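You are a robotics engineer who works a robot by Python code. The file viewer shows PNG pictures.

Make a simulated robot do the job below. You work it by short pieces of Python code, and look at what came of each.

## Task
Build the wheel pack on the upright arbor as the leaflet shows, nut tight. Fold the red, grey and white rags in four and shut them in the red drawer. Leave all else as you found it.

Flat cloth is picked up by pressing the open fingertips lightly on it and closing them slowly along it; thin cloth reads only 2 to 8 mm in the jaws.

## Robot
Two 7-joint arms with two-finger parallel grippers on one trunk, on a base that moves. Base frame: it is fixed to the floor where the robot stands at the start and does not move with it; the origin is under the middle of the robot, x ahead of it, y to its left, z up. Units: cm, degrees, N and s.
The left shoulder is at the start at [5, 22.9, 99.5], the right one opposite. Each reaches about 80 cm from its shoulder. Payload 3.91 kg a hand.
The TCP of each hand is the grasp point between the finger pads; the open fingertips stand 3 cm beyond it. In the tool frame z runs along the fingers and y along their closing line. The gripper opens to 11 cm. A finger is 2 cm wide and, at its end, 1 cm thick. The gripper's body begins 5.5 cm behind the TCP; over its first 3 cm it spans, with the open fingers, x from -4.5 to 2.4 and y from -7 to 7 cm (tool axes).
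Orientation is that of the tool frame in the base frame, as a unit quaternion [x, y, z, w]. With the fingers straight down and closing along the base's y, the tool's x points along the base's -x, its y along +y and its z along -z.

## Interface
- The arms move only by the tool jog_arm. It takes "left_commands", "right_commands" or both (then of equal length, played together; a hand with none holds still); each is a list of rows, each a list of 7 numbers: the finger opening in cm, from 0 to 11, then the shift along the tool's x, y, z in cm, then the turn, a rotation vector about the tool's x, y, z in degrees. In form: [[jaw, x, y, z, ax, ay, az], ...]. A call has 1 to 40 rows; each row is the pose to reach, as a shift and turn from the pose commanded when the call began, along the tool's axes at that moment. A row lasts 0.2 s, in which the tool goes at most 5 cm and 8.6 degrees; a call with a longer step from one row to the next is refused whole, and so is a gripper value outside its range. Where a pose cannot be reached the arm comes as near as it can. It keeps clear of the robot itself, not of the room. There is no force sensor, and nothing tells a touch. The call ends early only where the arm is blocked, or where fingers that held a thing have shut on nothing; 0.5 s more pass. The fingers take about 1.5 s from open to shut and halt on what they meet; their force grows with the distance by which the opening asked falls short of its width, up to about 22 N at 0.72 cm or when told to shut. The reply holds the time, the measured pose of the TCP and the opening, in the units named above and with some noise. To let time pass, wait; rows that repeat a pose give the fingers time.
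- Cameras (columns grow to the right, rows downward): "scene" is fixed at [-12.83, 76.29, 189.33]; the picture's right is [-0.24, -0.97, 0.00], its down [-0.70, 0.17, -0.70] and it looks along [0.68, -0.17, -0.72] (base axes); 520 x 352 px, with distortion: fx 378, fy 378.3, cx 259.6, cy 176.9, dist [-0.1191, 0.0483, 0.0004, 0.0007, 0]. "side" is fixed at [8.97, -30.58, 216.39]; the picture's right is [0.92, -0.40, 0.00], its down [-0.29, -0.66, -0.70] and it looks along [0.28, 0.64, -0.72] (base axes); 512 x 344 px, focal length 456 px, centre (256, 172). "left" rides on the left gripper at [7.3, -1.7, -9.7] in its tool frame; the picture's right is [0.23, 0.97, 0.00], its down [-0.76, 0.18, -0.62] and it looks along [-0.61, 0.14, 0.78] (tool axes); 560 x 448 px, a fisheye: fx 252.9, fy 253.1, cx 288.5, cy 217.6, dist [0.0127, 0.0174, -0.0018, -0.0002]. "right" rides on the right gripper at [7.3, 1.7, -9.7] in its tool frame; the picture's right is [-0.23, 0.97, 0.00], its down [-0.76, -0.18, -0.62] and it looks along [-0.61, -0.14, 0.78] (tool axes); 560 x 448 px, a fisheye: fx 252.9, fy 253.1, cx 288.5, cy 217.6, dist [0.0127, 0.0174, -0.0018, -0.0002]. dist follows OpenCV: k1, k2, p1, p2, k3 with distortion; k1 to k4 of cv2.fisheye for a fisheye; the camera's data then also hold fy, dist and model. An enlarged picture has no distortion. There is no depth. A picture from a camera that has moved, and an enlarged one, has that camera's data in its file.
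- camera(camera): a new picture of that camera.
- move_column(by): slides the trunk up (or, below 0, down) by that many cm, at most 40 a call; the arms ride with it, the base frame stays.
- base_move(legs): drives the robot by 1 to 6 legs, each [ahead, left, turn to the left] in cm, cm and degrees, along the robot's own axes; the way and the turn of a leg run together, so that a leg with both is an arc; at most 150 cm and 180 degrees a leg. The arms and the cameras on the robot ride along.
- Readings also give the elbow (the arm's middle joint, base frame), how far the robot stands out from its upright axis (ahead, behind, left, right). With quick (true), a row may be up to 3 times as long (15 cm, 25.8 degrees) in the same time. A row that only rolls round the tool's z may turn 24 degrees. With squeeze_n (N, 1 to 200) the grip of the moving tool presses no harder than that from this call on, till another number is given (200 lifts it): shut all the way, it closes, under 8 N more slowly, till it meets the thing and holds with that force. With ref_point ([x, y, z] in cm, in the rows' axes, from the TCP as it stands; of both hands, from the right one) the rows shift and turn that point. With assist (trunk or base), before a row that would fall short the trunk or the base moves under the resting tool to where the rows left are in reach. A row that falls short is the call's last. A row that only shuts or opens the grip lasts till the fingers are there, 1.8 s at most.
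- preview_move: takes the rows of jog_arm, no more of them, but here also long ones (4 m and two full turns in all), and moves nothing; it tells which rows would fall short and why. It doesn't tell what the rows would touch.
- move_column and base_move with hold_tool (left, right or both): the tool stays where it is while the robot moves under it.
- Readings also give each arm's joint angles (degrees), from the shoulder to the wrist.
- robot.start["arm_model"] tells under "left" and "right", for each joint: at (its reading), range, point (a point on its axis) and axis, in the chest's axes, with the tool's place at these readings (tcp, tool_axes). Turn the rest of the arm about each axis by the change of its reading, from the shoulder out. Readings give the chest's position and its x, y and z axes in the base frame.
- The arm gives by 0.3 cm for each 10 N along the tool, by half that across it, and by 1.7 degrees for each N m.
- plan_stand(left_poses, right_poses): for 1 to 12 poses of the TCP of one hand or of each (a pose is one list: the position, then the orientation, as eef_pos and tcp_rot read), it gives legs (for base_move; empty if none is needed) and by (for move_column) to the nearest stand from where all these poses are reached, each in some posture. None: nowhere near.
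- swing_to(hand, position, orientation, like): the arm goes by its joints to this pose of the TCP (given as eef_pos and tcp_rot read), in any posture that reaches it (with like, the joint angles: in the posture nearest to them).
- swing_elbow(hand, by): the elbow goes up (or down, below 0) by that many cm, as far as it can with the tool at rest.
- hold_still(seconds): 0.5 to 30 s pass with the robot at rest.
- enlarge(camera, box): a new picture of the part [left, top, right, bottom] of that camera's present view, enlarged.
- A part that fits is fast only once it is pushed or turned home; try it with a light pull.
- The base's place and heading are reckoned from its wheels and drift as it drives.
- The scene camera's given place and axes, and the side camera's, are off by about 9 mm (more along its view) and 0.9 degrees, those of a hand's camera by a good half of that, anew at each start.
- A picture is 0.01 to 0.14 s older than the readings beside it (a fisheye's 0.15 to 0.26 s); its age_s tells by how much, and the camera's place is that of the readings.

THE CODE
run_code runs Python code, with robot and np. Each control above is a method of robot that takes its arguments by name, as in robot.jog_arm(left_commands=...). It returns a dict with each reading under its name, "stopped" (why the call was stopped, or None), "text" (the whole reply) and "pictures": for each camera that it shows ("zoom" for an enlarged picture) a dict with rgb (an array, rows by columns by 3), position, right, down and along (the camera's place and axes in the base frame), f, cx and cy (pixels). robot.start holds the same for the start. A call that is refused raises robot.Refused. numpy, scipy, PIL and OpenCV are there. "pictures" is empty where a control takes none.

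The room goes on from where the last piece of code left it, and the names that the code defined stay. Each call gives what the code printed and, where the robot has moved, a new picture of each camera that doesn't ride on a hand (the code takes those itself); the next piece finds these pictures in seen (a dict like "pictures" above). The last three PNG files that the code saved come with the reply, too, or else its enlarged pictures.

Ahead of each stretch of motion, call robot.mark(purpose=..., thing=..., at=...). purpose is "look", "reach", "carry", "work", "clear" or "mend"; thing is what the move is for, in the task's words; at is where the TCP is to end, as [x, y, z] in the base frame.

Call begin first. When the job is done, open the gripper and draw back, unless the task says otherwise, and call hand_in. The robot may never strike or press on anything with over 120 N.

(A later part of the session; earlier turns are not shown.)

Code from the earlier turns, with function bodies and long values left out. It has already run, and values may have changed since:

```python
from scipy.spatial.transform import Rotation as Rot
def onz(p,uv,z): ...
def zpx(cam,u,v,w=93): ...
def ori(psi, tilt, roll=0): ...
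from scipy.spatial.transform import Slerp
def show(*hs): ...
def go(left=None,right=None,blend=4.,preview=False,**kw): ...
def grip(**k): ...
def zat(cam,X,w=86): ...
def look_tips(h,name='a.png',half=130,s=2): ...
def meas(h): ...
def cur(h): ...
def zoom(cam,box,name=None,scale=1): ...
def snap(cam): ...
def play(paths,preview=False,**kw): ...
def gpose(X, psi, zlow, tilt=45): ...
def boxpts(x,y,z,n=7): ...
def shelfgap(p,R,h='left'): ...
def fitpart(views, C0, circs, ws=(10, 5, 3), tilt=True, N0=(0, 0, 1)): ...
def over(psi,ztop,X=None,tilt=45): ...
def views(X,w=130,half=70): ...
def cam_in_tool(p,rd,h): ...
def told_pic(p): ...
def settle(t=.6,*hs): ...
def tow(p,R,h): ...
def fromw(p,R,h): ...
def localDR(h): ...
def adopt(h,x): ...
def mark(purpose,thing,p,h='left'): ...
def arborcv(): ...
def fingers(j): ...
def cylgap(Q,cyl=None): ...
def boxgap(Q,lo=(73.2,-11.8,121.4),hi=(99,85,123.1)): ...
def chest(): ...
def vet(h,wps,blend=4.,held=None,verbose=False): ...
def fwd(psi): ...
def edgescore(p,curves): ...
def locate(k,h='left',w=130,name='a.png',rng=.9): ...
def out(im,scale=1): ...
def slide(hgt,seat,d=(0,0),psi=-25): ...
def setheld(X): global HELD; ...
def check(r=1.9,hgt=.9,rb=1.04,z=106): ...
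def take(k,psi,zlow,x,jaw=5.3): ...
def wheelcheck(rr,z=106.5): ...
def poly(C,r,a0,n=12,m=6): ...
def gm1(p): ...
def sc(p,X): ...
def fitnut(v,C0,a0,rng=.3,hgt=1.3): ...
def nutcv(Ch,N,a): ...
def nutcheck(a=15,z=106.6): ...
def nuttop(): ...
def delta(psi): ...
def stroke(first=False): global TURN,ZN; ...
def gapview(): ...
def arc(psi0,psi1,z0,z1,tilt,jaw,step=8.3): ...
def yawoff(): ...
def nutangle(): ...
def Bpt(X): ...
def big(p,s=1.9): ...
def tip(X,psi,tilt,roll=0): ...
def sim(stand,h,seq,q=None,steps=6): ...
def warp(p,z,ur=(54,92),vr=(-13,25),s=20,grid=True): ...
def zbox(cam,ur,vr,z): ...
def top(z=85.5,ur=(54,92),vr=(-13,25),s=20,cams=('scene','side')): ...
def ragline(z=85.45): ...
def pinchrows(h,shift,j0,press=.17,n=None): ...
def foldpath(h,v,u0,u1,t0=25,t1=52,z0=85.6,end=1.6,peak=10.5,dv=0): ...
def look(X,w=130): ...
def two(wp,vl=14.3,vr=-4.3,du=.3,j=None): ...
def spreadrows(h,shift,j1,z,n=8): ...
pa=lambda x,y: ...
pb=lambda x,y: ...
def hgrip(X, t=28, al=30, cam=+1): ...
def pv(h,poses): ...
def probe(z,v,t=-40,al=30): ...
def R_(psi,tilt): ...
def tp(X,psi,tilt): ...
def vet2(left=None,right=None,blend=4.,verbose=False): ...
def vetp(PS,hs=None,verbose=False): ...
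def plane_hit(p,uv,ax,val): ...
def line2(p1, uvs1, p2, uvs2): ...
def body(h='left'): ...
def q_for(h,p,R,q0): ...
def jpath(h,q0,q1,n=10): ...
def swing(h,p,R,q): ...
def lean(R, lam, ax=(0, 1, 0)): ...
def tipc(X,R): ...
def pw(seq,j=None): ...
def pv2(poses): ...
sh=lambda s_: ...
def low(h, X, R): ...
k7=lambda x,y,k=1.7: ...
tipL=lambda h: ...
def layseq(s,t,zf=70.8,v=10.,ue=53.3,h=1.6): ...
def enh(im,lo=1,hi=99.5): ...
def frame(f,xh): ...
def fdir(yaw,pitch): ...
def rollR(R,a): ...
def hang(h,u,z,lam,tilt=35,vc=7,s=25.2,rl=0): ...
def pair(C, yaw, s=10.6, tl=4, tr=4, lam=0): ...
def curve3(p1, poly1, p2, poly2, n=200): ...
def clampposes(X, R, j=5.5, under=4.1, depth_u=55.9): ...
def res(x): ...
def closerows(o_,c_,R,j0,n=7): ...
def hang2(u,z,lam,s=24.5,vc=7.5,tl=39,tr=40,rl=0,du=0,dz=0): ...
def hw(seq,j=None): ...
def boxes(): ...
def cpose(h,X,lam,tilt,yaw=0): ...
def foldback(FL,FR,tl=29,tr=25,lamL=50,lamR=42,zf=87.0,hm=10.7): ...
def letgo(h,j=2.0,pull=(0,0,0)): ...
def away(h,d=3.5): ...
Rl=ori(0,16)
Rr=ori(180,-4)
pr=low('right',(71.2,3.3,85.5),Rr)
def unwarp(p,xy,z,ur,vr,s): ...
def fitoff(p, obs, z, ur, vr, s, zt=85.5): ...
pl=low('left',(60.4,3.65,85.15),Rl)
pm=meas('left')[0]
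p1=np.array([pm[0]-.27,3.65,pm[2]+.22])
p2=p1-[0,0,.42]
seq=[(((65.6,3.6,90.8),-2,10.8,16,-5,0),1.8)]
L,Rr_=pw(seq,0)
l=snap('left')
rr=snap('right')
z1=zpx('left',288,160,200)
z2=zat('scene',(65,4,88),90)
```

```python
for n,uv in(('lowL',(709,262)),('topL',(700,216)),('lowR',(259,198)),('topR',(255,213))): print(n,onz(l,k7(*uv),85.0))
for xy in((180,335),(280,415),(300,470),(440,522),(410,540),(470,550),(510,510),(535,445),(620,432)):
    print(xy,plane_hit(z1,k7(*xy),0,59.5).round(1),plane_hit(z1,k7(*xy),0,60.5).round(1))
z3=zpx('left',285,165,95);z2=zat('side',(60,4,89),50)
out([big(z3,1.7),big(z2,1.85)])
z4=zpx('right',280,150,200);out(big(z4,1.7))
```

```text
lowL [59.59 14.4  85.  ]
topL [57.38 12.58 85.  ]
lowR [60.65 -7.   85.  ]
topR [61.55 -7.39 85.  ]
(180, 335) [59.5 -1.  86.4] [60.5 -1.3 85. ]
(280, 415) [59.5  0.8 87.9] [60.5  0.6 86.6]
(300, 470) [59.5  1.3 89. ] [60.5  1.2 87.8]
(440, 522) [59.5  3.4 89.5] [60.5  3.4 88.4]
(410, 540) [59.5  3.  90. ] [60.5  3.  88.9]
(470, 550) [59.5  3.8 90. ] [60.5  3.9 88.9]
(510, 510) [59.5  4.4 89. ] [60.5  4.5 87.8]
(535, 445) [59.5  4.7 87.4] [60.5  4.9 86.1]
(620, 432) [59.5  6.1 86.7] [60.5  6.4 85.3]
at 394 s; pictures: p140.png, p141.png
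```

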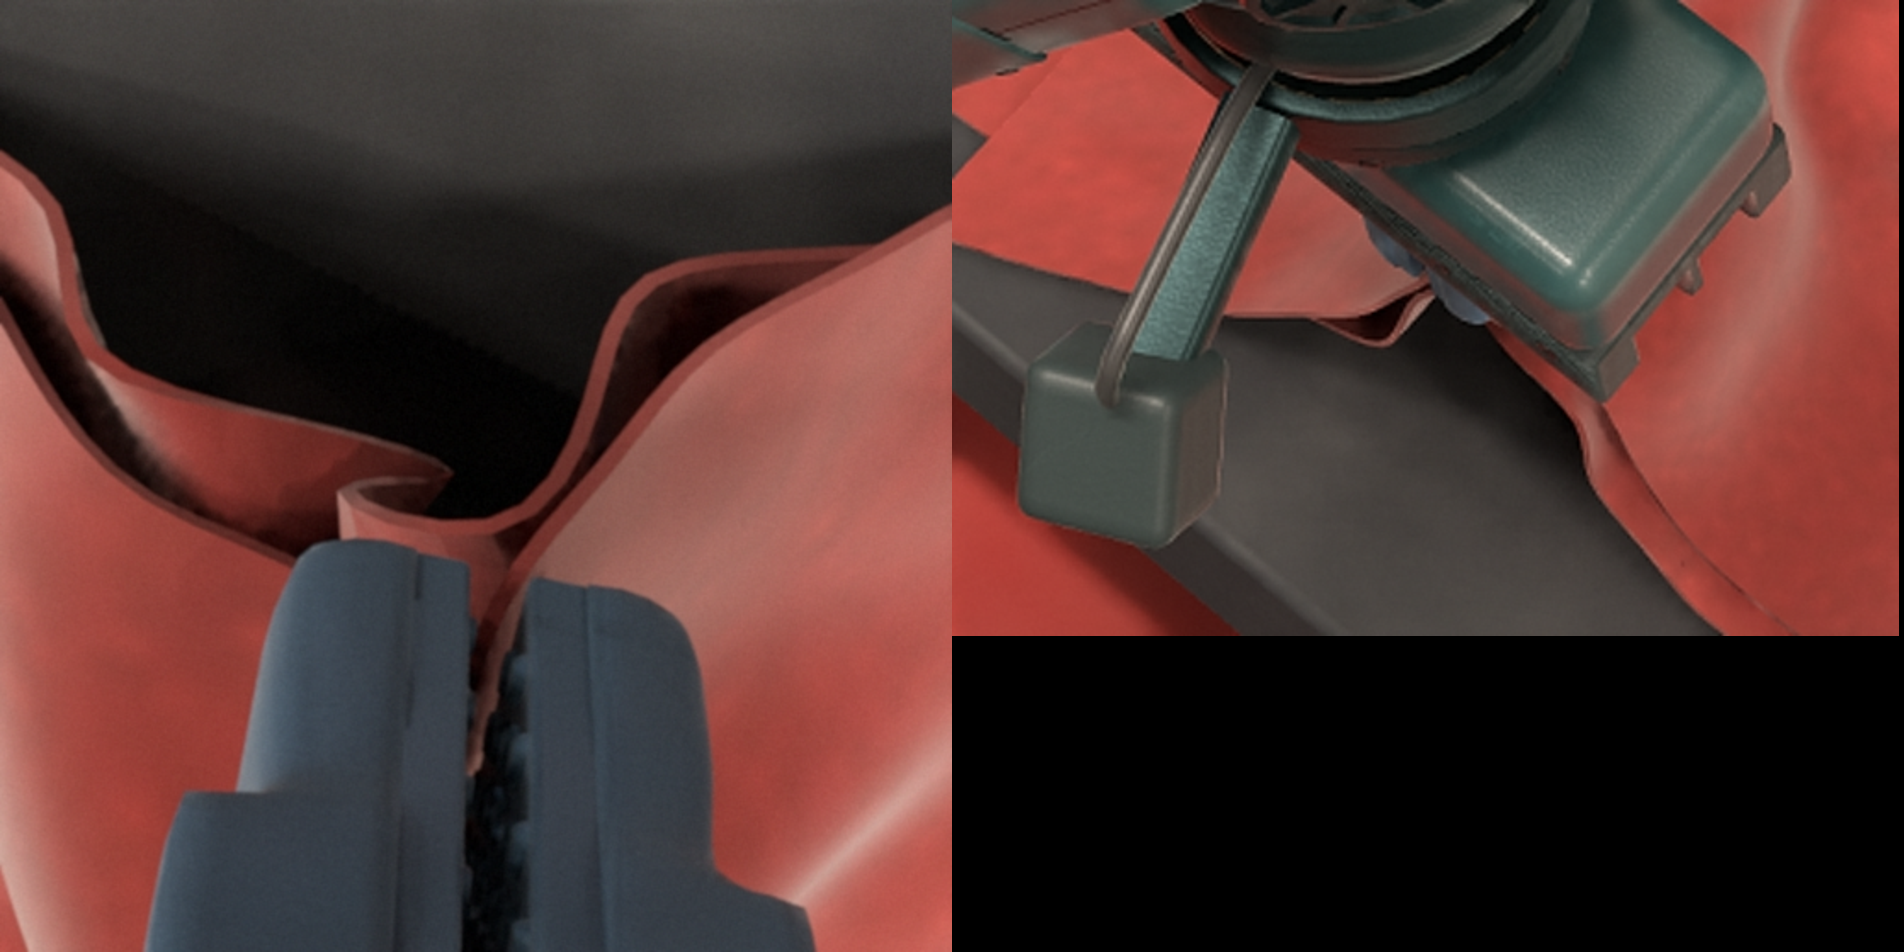

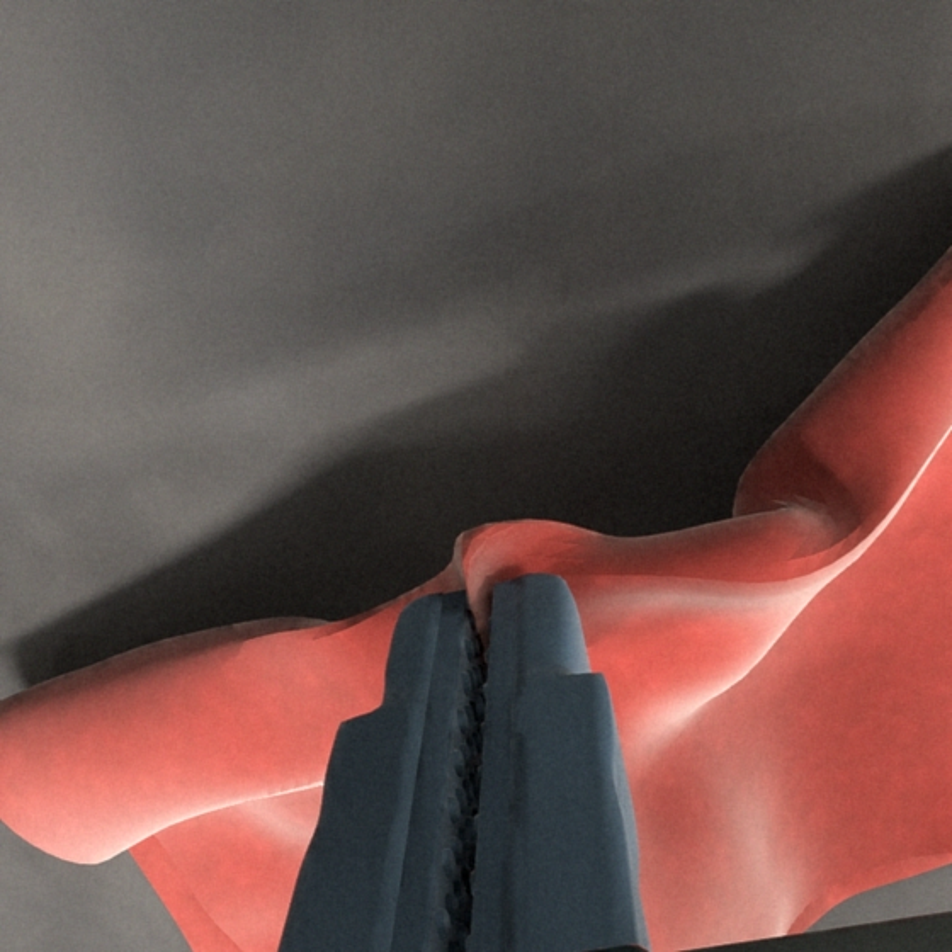

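```python
pa_=tipc((60.8,3.9,89.2),ori(-2,19));pb_=tipc((61.4,3.9,86.9),ori(-2,22))
mark('mend','red rag',pb_[0])
go(left=[(*pa_,0,1.2)])
grip(left=3.4)
go(left=[(*pb_,3.4,1.2)])
l=snap('left');z1=zpx('left',288,160,200)
for n,uv in(('lowL',(709,262)),): pass
out([big(z1,1.7),warp(l,85.0,(52,78),(-14,22),26)])
```

```text
left t=394.4 at [59.88  3.91 92.02] off [ 0.06 -0.02 -0.01] rot off [-0.27  0.16  0.25] jaw 0.22 q [  32.   -9.  -38.   92.    2. -108.   40.] elbow [35. 23. 95.]
left t=395.2 at [59.87  3.9  92.01] off [ 0.04 -0.04 -0.02] rot off [ 0.18 -0.06  0.09] jaw 3.41 q [  32.   -9.  -39.   92.    1. -108.   40.] elbow [35. 23. 95.]
left t=396.2 at [60.33  4.   89.59] off [ 0.05  0.06 -0.09] rot off [ 0.17 -0.02  0.19] jaw 3.41 q [  31.   -7.  -41.   91.    0. -102.   41.] elbow [34. 25. 94.]
at 396 s; pictures: scene, side, p142.png
```

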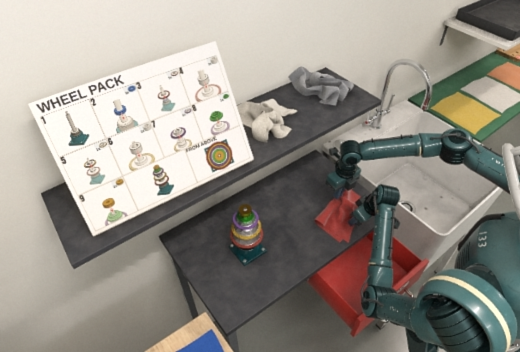

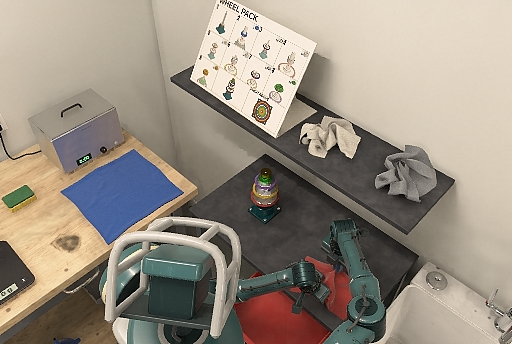

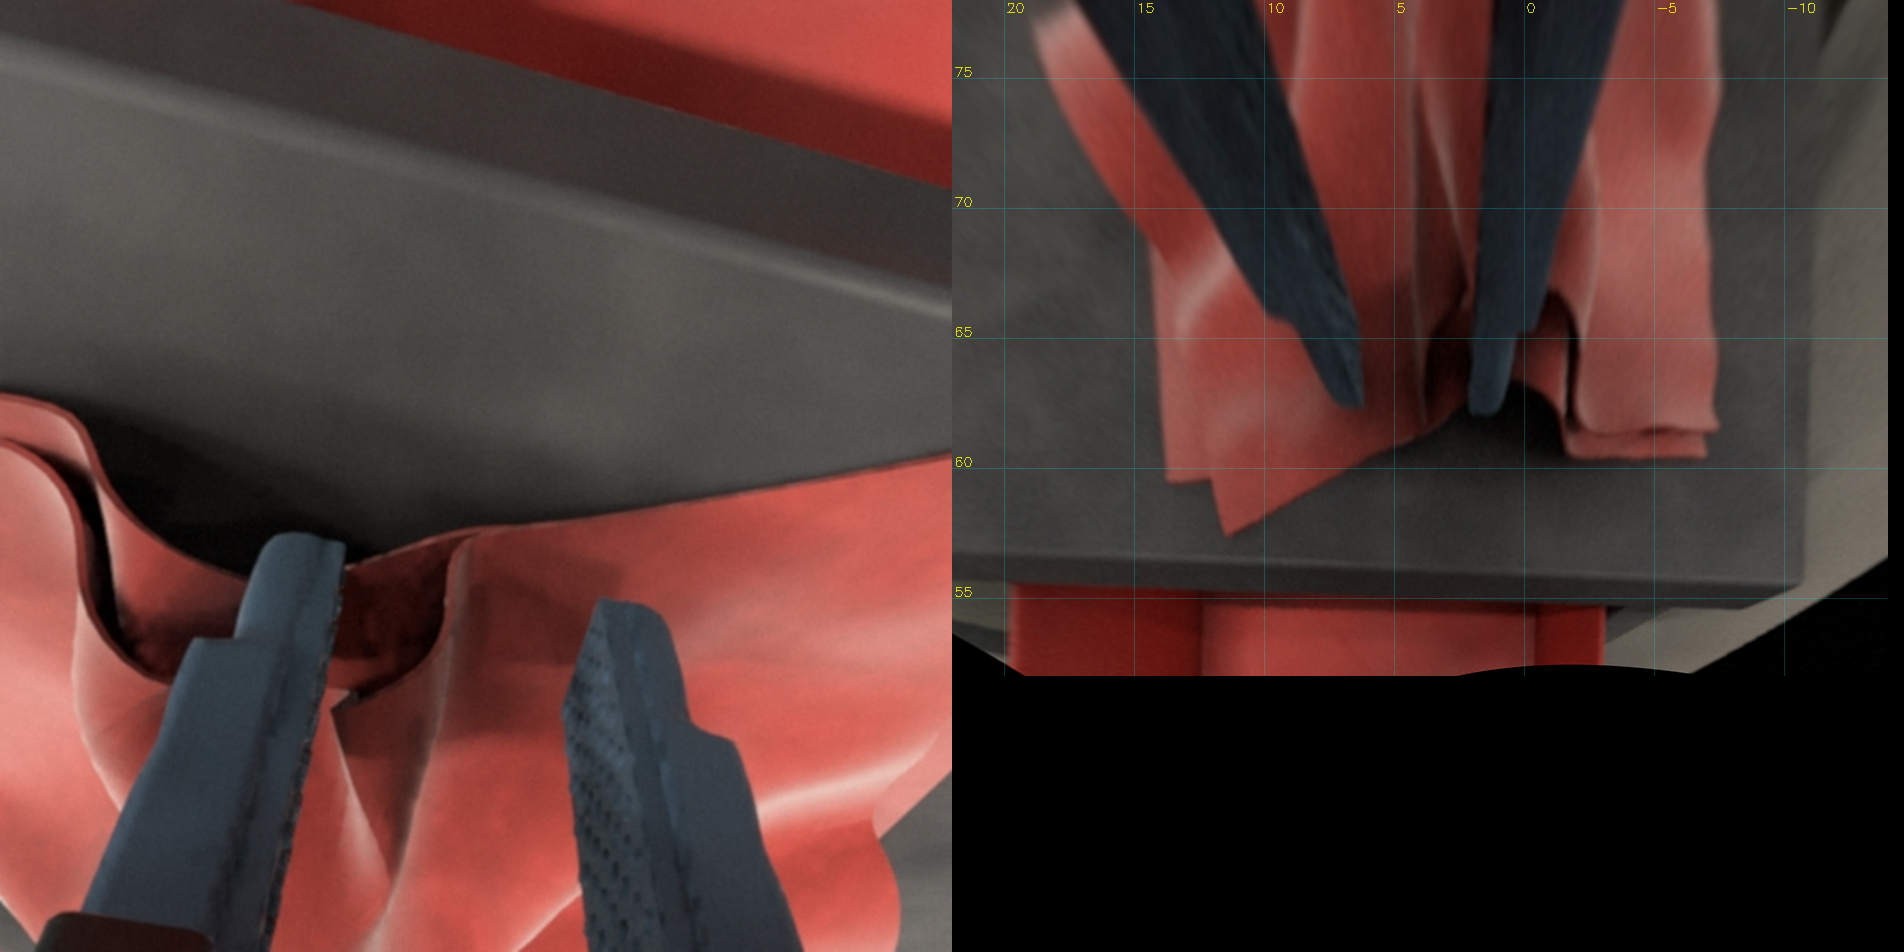

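```python
a=zat('scene',(64,3,88),75);b=zat('side',(62,2,87),80)
out([big(a,1.85),big(b,1.85)])
rr=snap('right');l=snap('left');out([big(l,1.7),big(rr,1.7)])
out(big(zpx('left',240,165,130),1.7))
```

```text
at 396 s; pictures: p143.png, p144.png, p145.png
```

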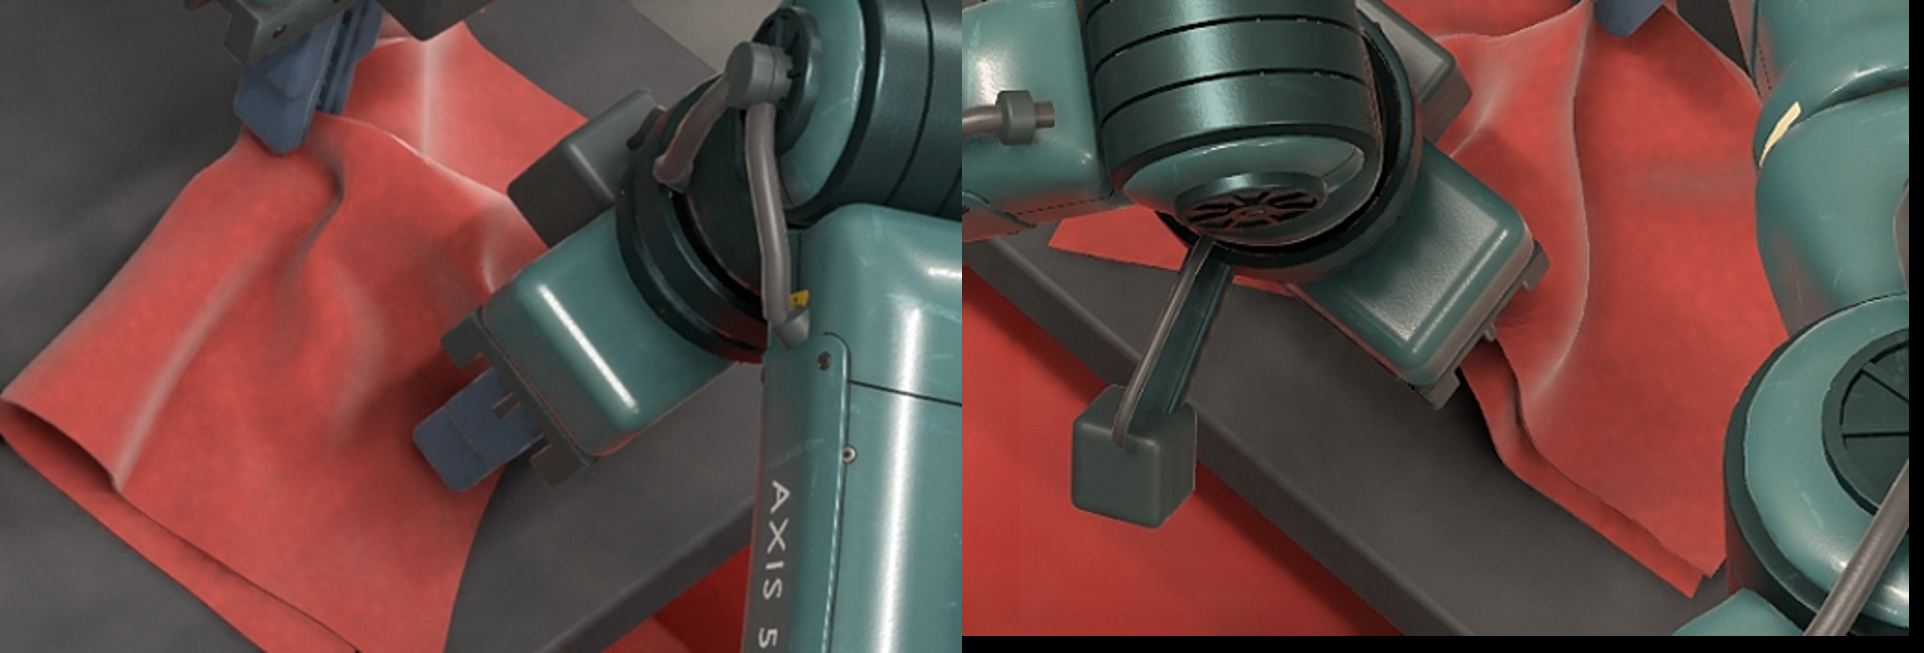

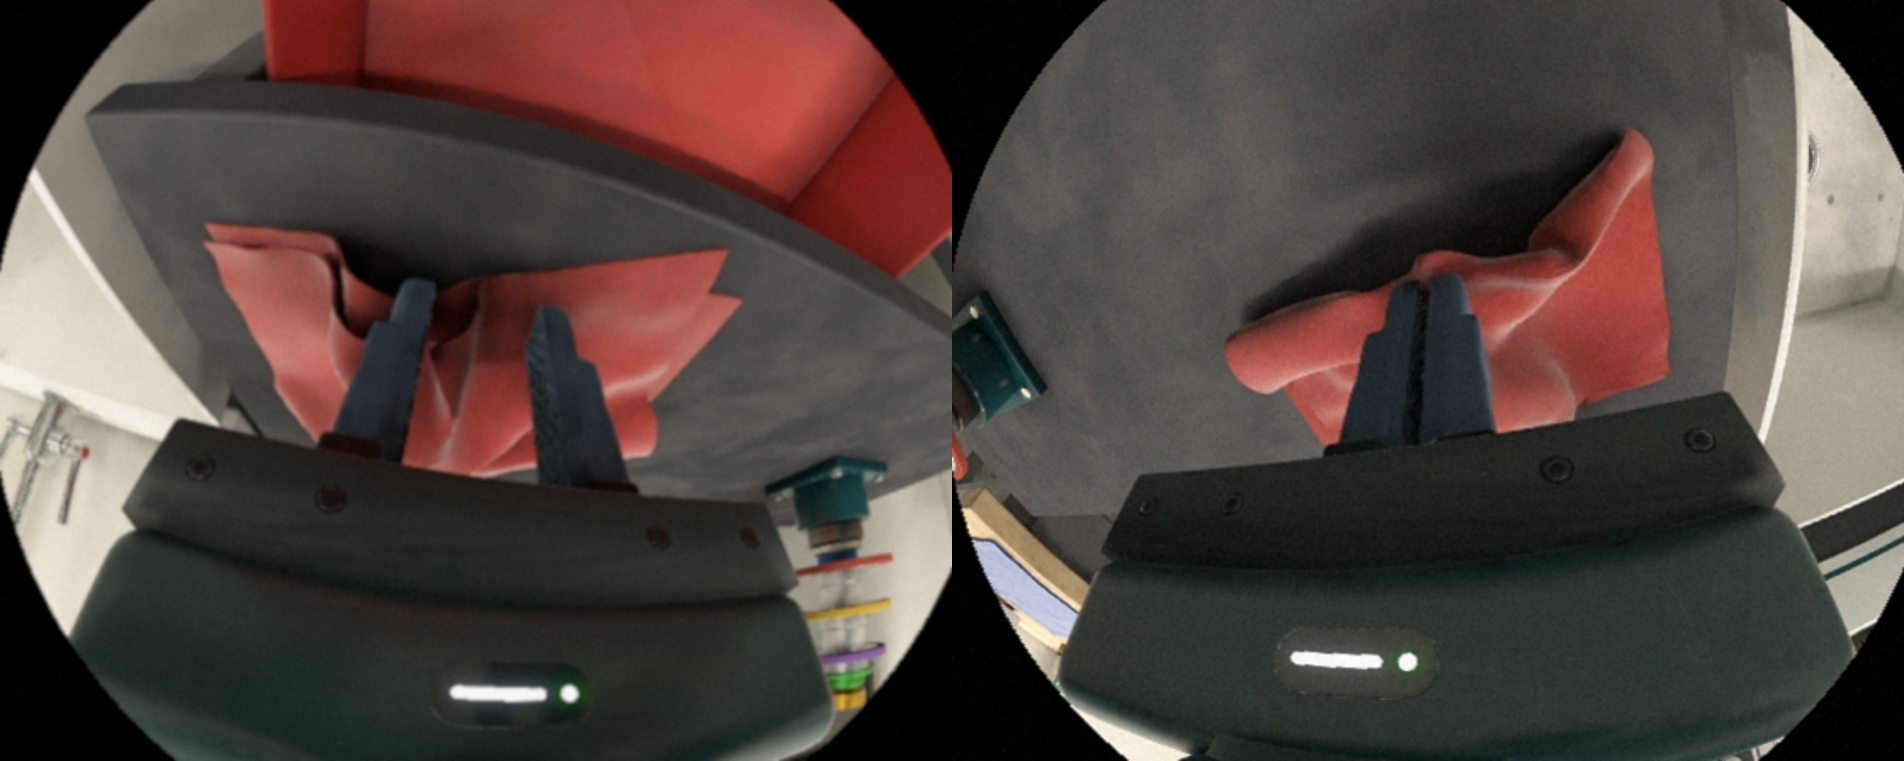

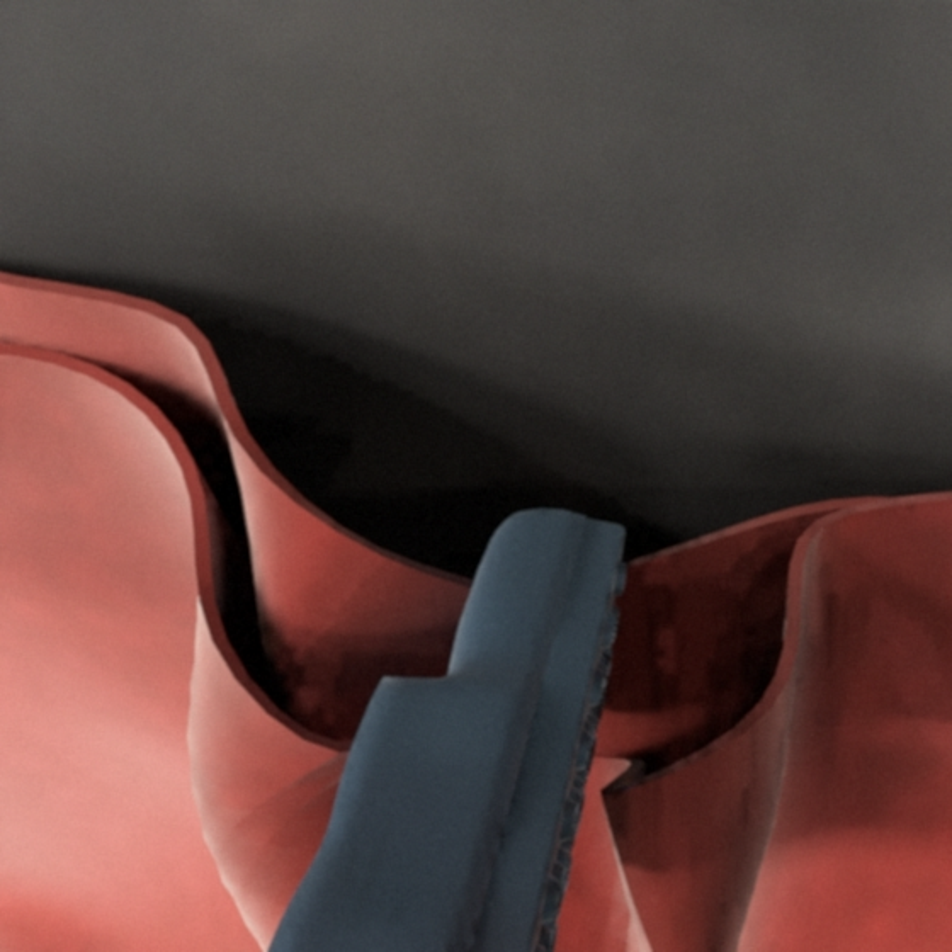

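```python
ps=top(85.6,(52,78),(-14,22),26)
a=zat('scene',(64,12,86),60);out(big(a,1.85))
```

```text
at 396 s; pictures: p146.png, p147.png
```

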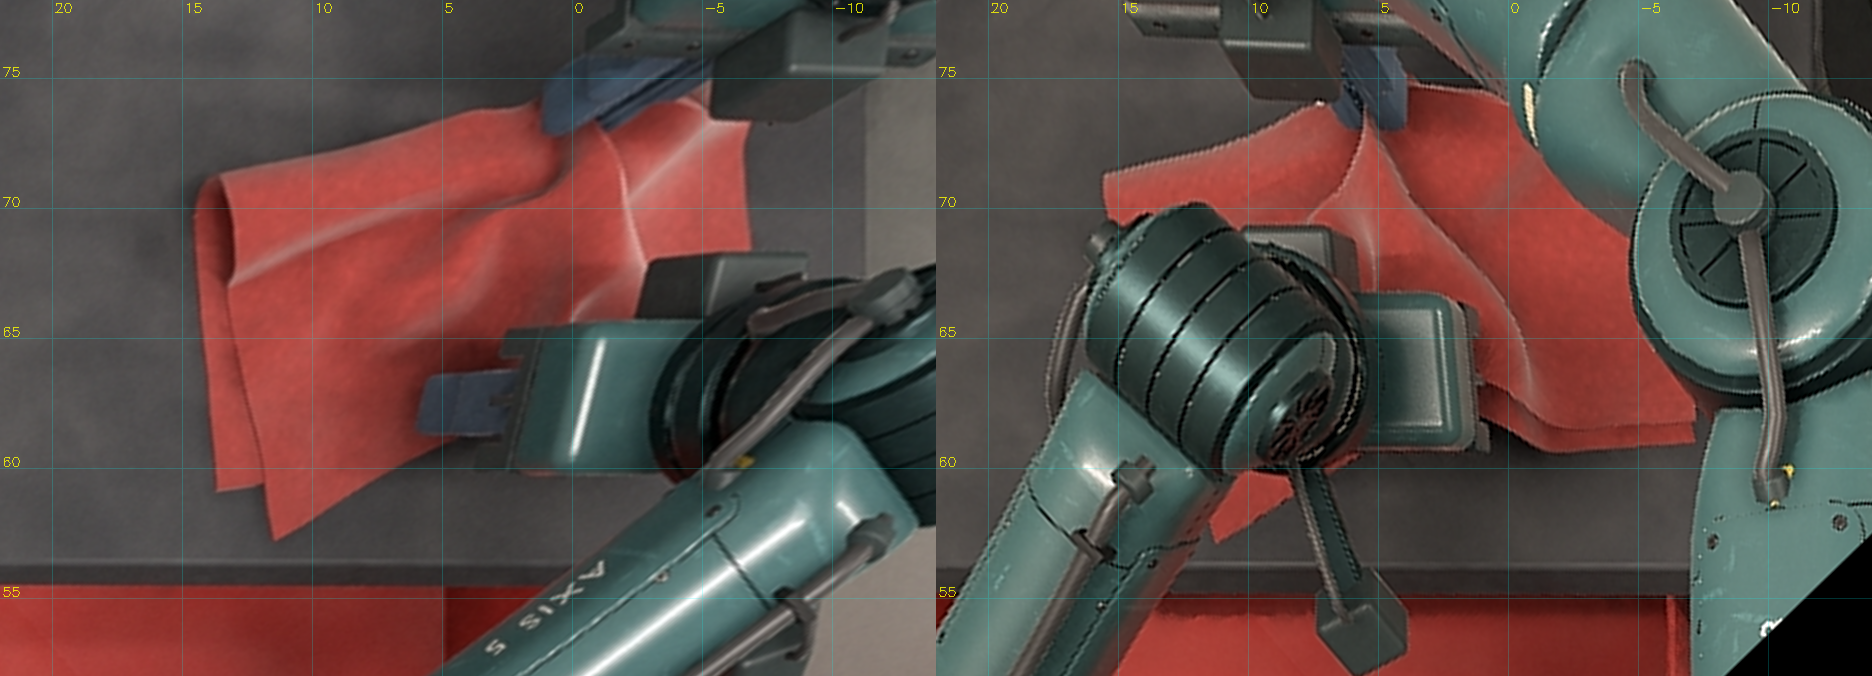

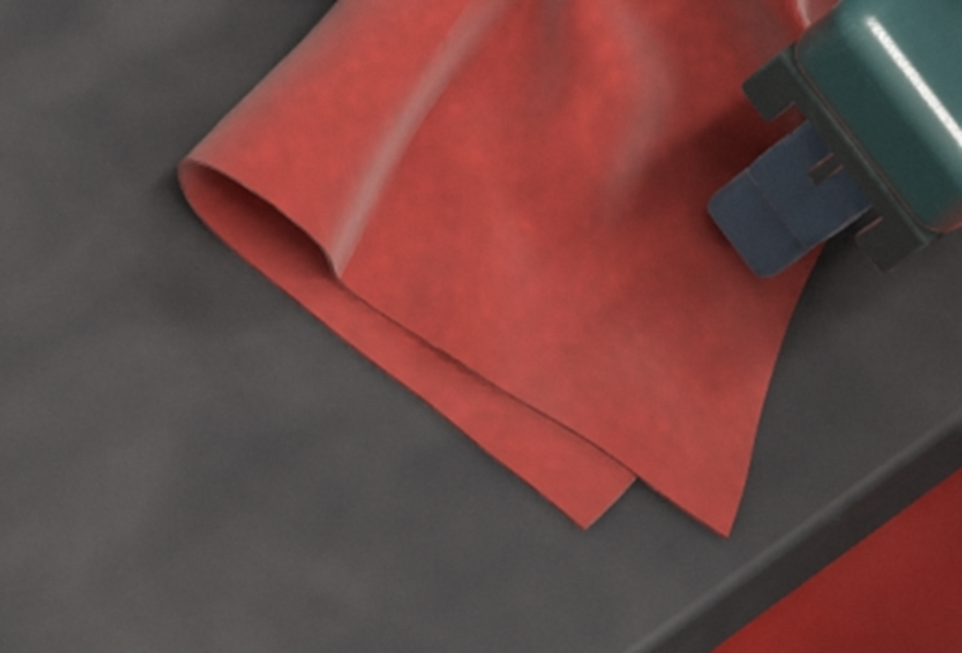

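```python
Re=ori(-82,15);pe=low('left',(63.5,12.25,85.15),Re)
p,R=cur('left');Rm=Slerp([0,1],Rot.from_matrix([R,Re]))
wL=[(p+[-.8,.2,3.0],R,3.6,2),(np.array([59.5,9.5,93.]),Rm(.5).as_matrix(),4,3),(pe+[0,.3,2.5],Re,4,3),(pe+[0,0,.8],Re,4,1.5),(pe,Re,4,.5)]
vet2(left=wL,blend=[1.5,3,1,0]);go(left=wL,blend=[1.5,3,1,0],preview=True)
```

```text
left 21 rows {'ik': (-0.0, 20), 'table.f': (0.0, 20)} q range [  31.   -7.  -41.   83.    1. -108.  -41.] [ 43.  14. -36. 102.  47. -98.  41.]
hand-hand 3.3 at row 16
every row is in reach
at 396 s; pictures: scene, side
```

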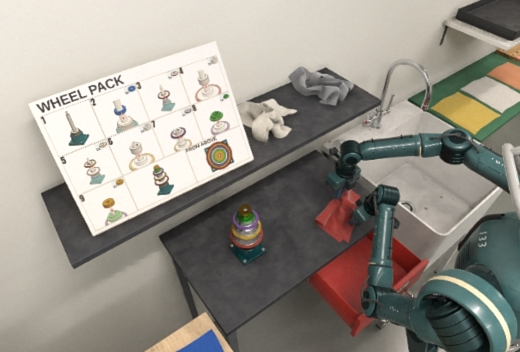

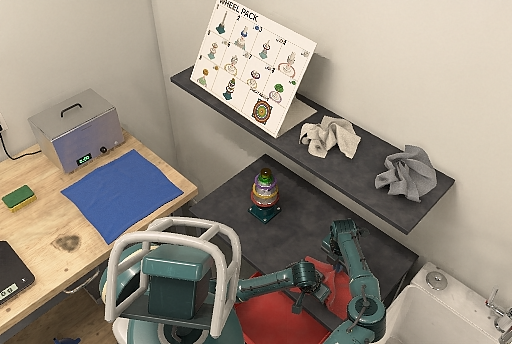

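```python
mark('mend','red rag',pe)
go(left=wL,blend=[1.5,3,1,0])
l=snap('left');out([big(zpx('left',288,165,200),1.7),big(l,1.7)])
ps=top(85.6,(52,78),(-14,22),26)
```

```text
left t=400.8 at [63.45 12.99 88.51] off [ 0.06 -0.03  0.21] rot off [-0.02 -0.25  0.15] jaw 4.01 q [ 41.  13. -38.  83.  46. -98. -40.] elbow [39. 35. 98.]
at 401 s; pictures: scene, side, p148.png, p149.png
```

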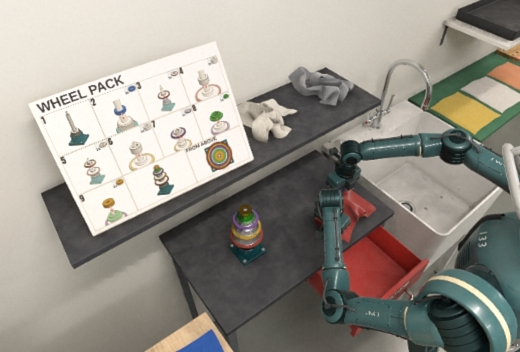

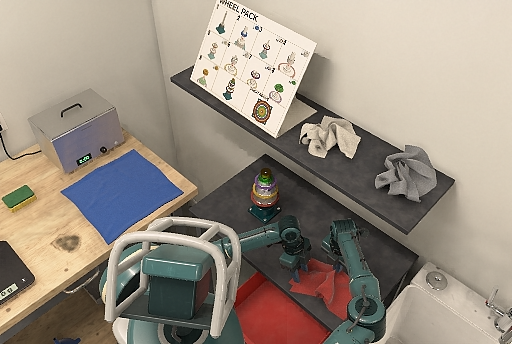

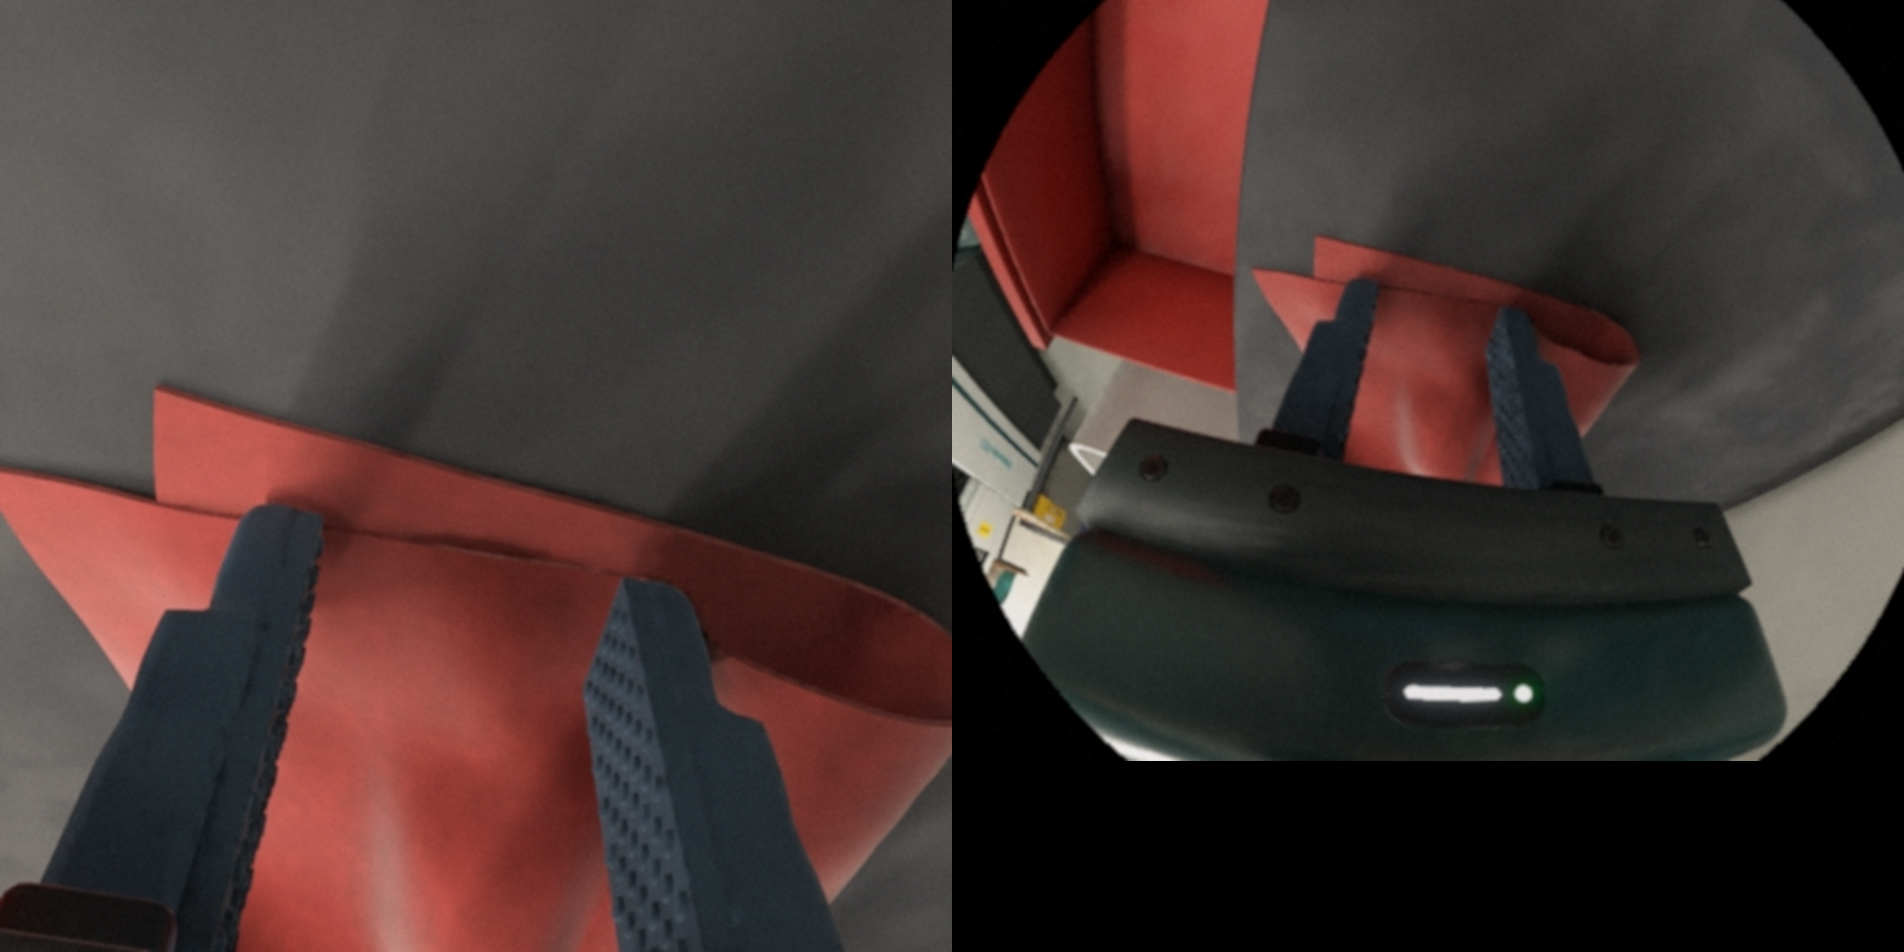

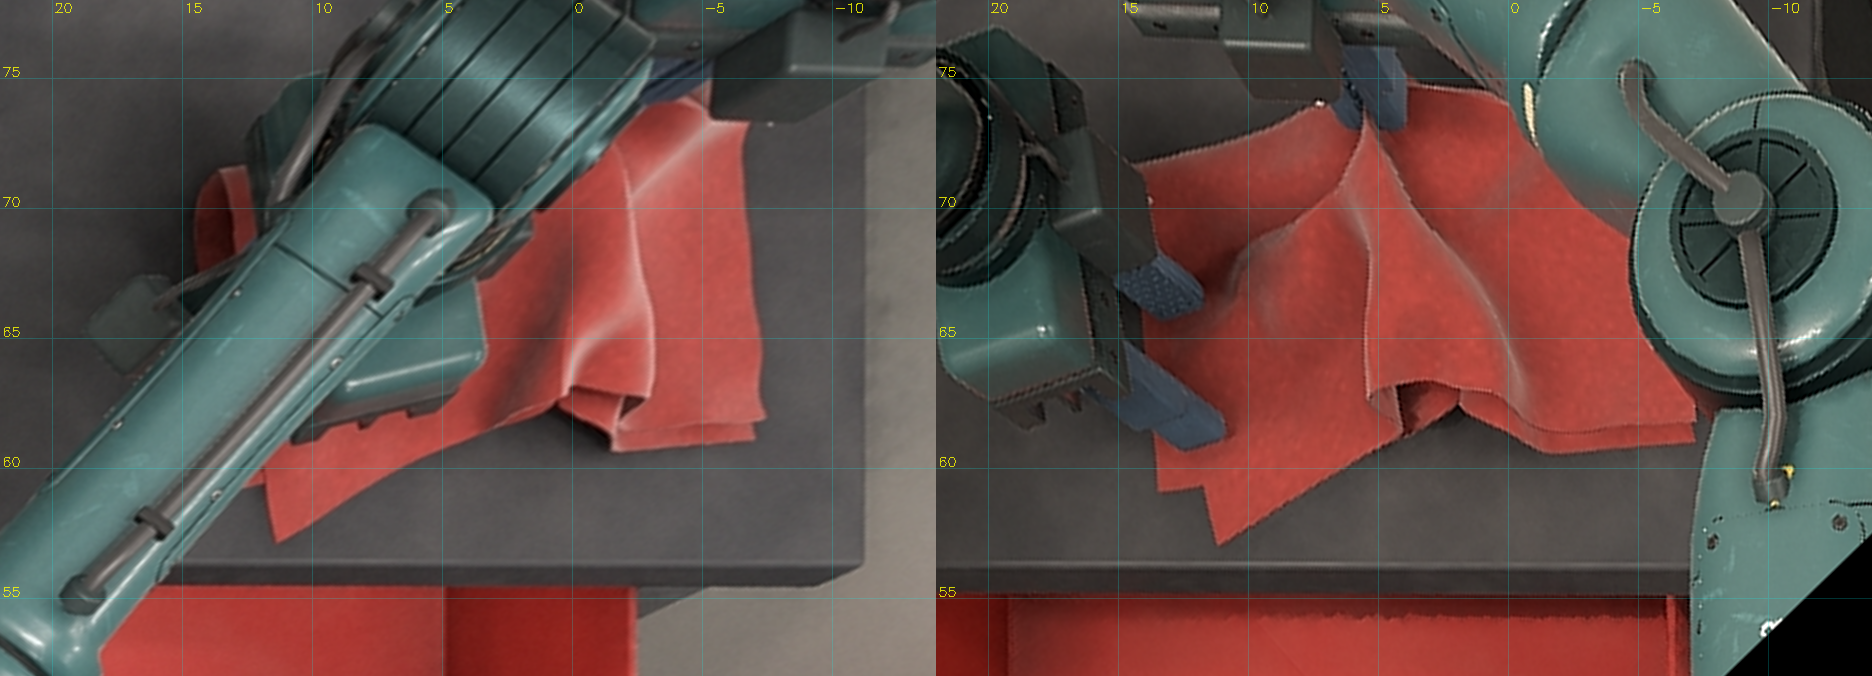

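```python
show('left','right')
ps=top(85.5,(52,84),(-12,26),22)
look((66,4,86),150)
```

```text
left t=400.8 at [63.45 12.99 88.51] off [ 0.06 -0.03  0.21] rot off [-0.02 -0.25  0.15] jaw 4.01 q [ 41.  13. -38.  83.  46. -98. -40.] elbow [39. 35. 98.]
right t=400.8 at [70.83  3.42 93.83] off [0.1  0.   0.04] rot off [-0.02  0.46  0.32] jaw 0.24 q [  89.    4. -104.   54.   94.  -75. -128.] elbow [ 48. -16. 119.]
at 401 s; pictures: p150.png, p151.png
```

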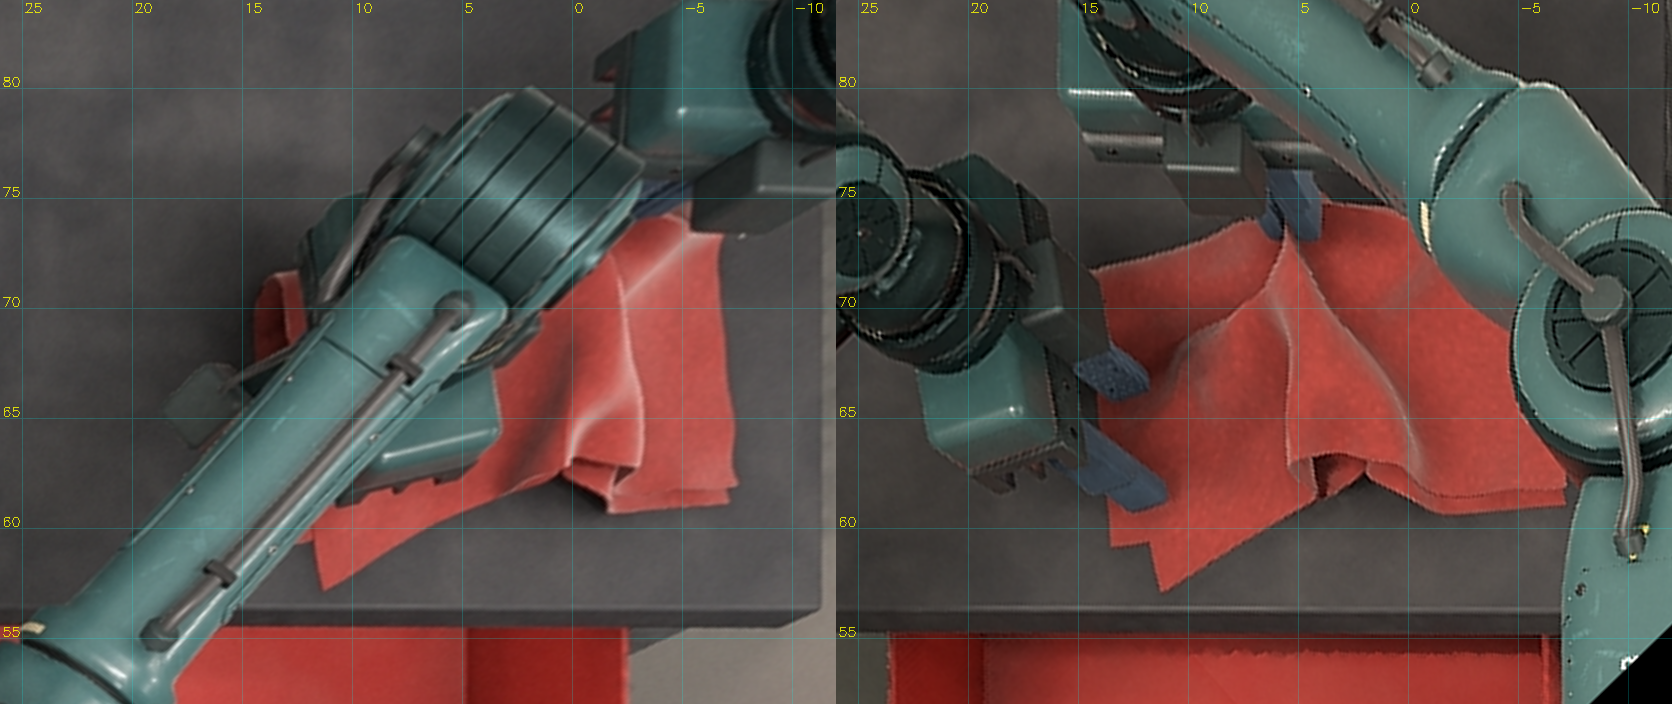

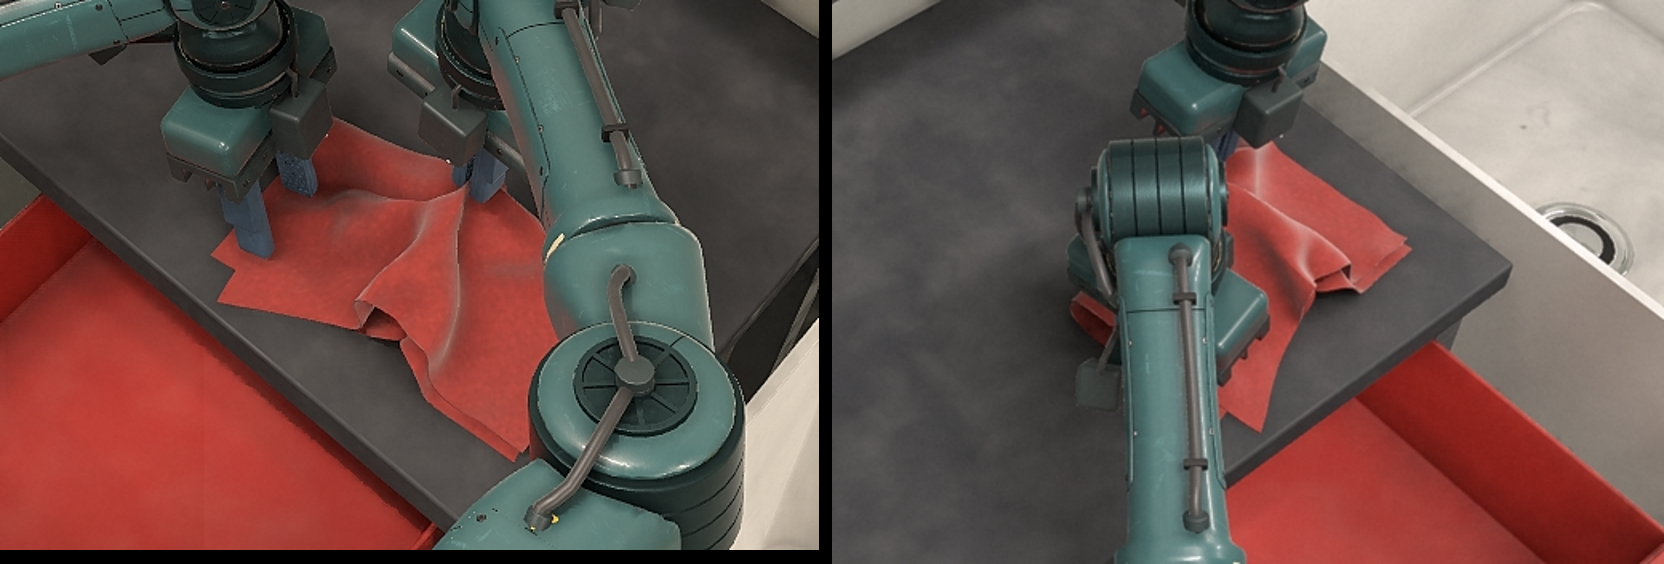

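```python
pl=snap('left');pr=snap('right')
out([big(pl,1.5),big(pr,1.5)])
out([warp(pl,85.0,(54,76),(2,22),36)])
```

```text
at 401 s; pictures: p152.png, p153.png
```

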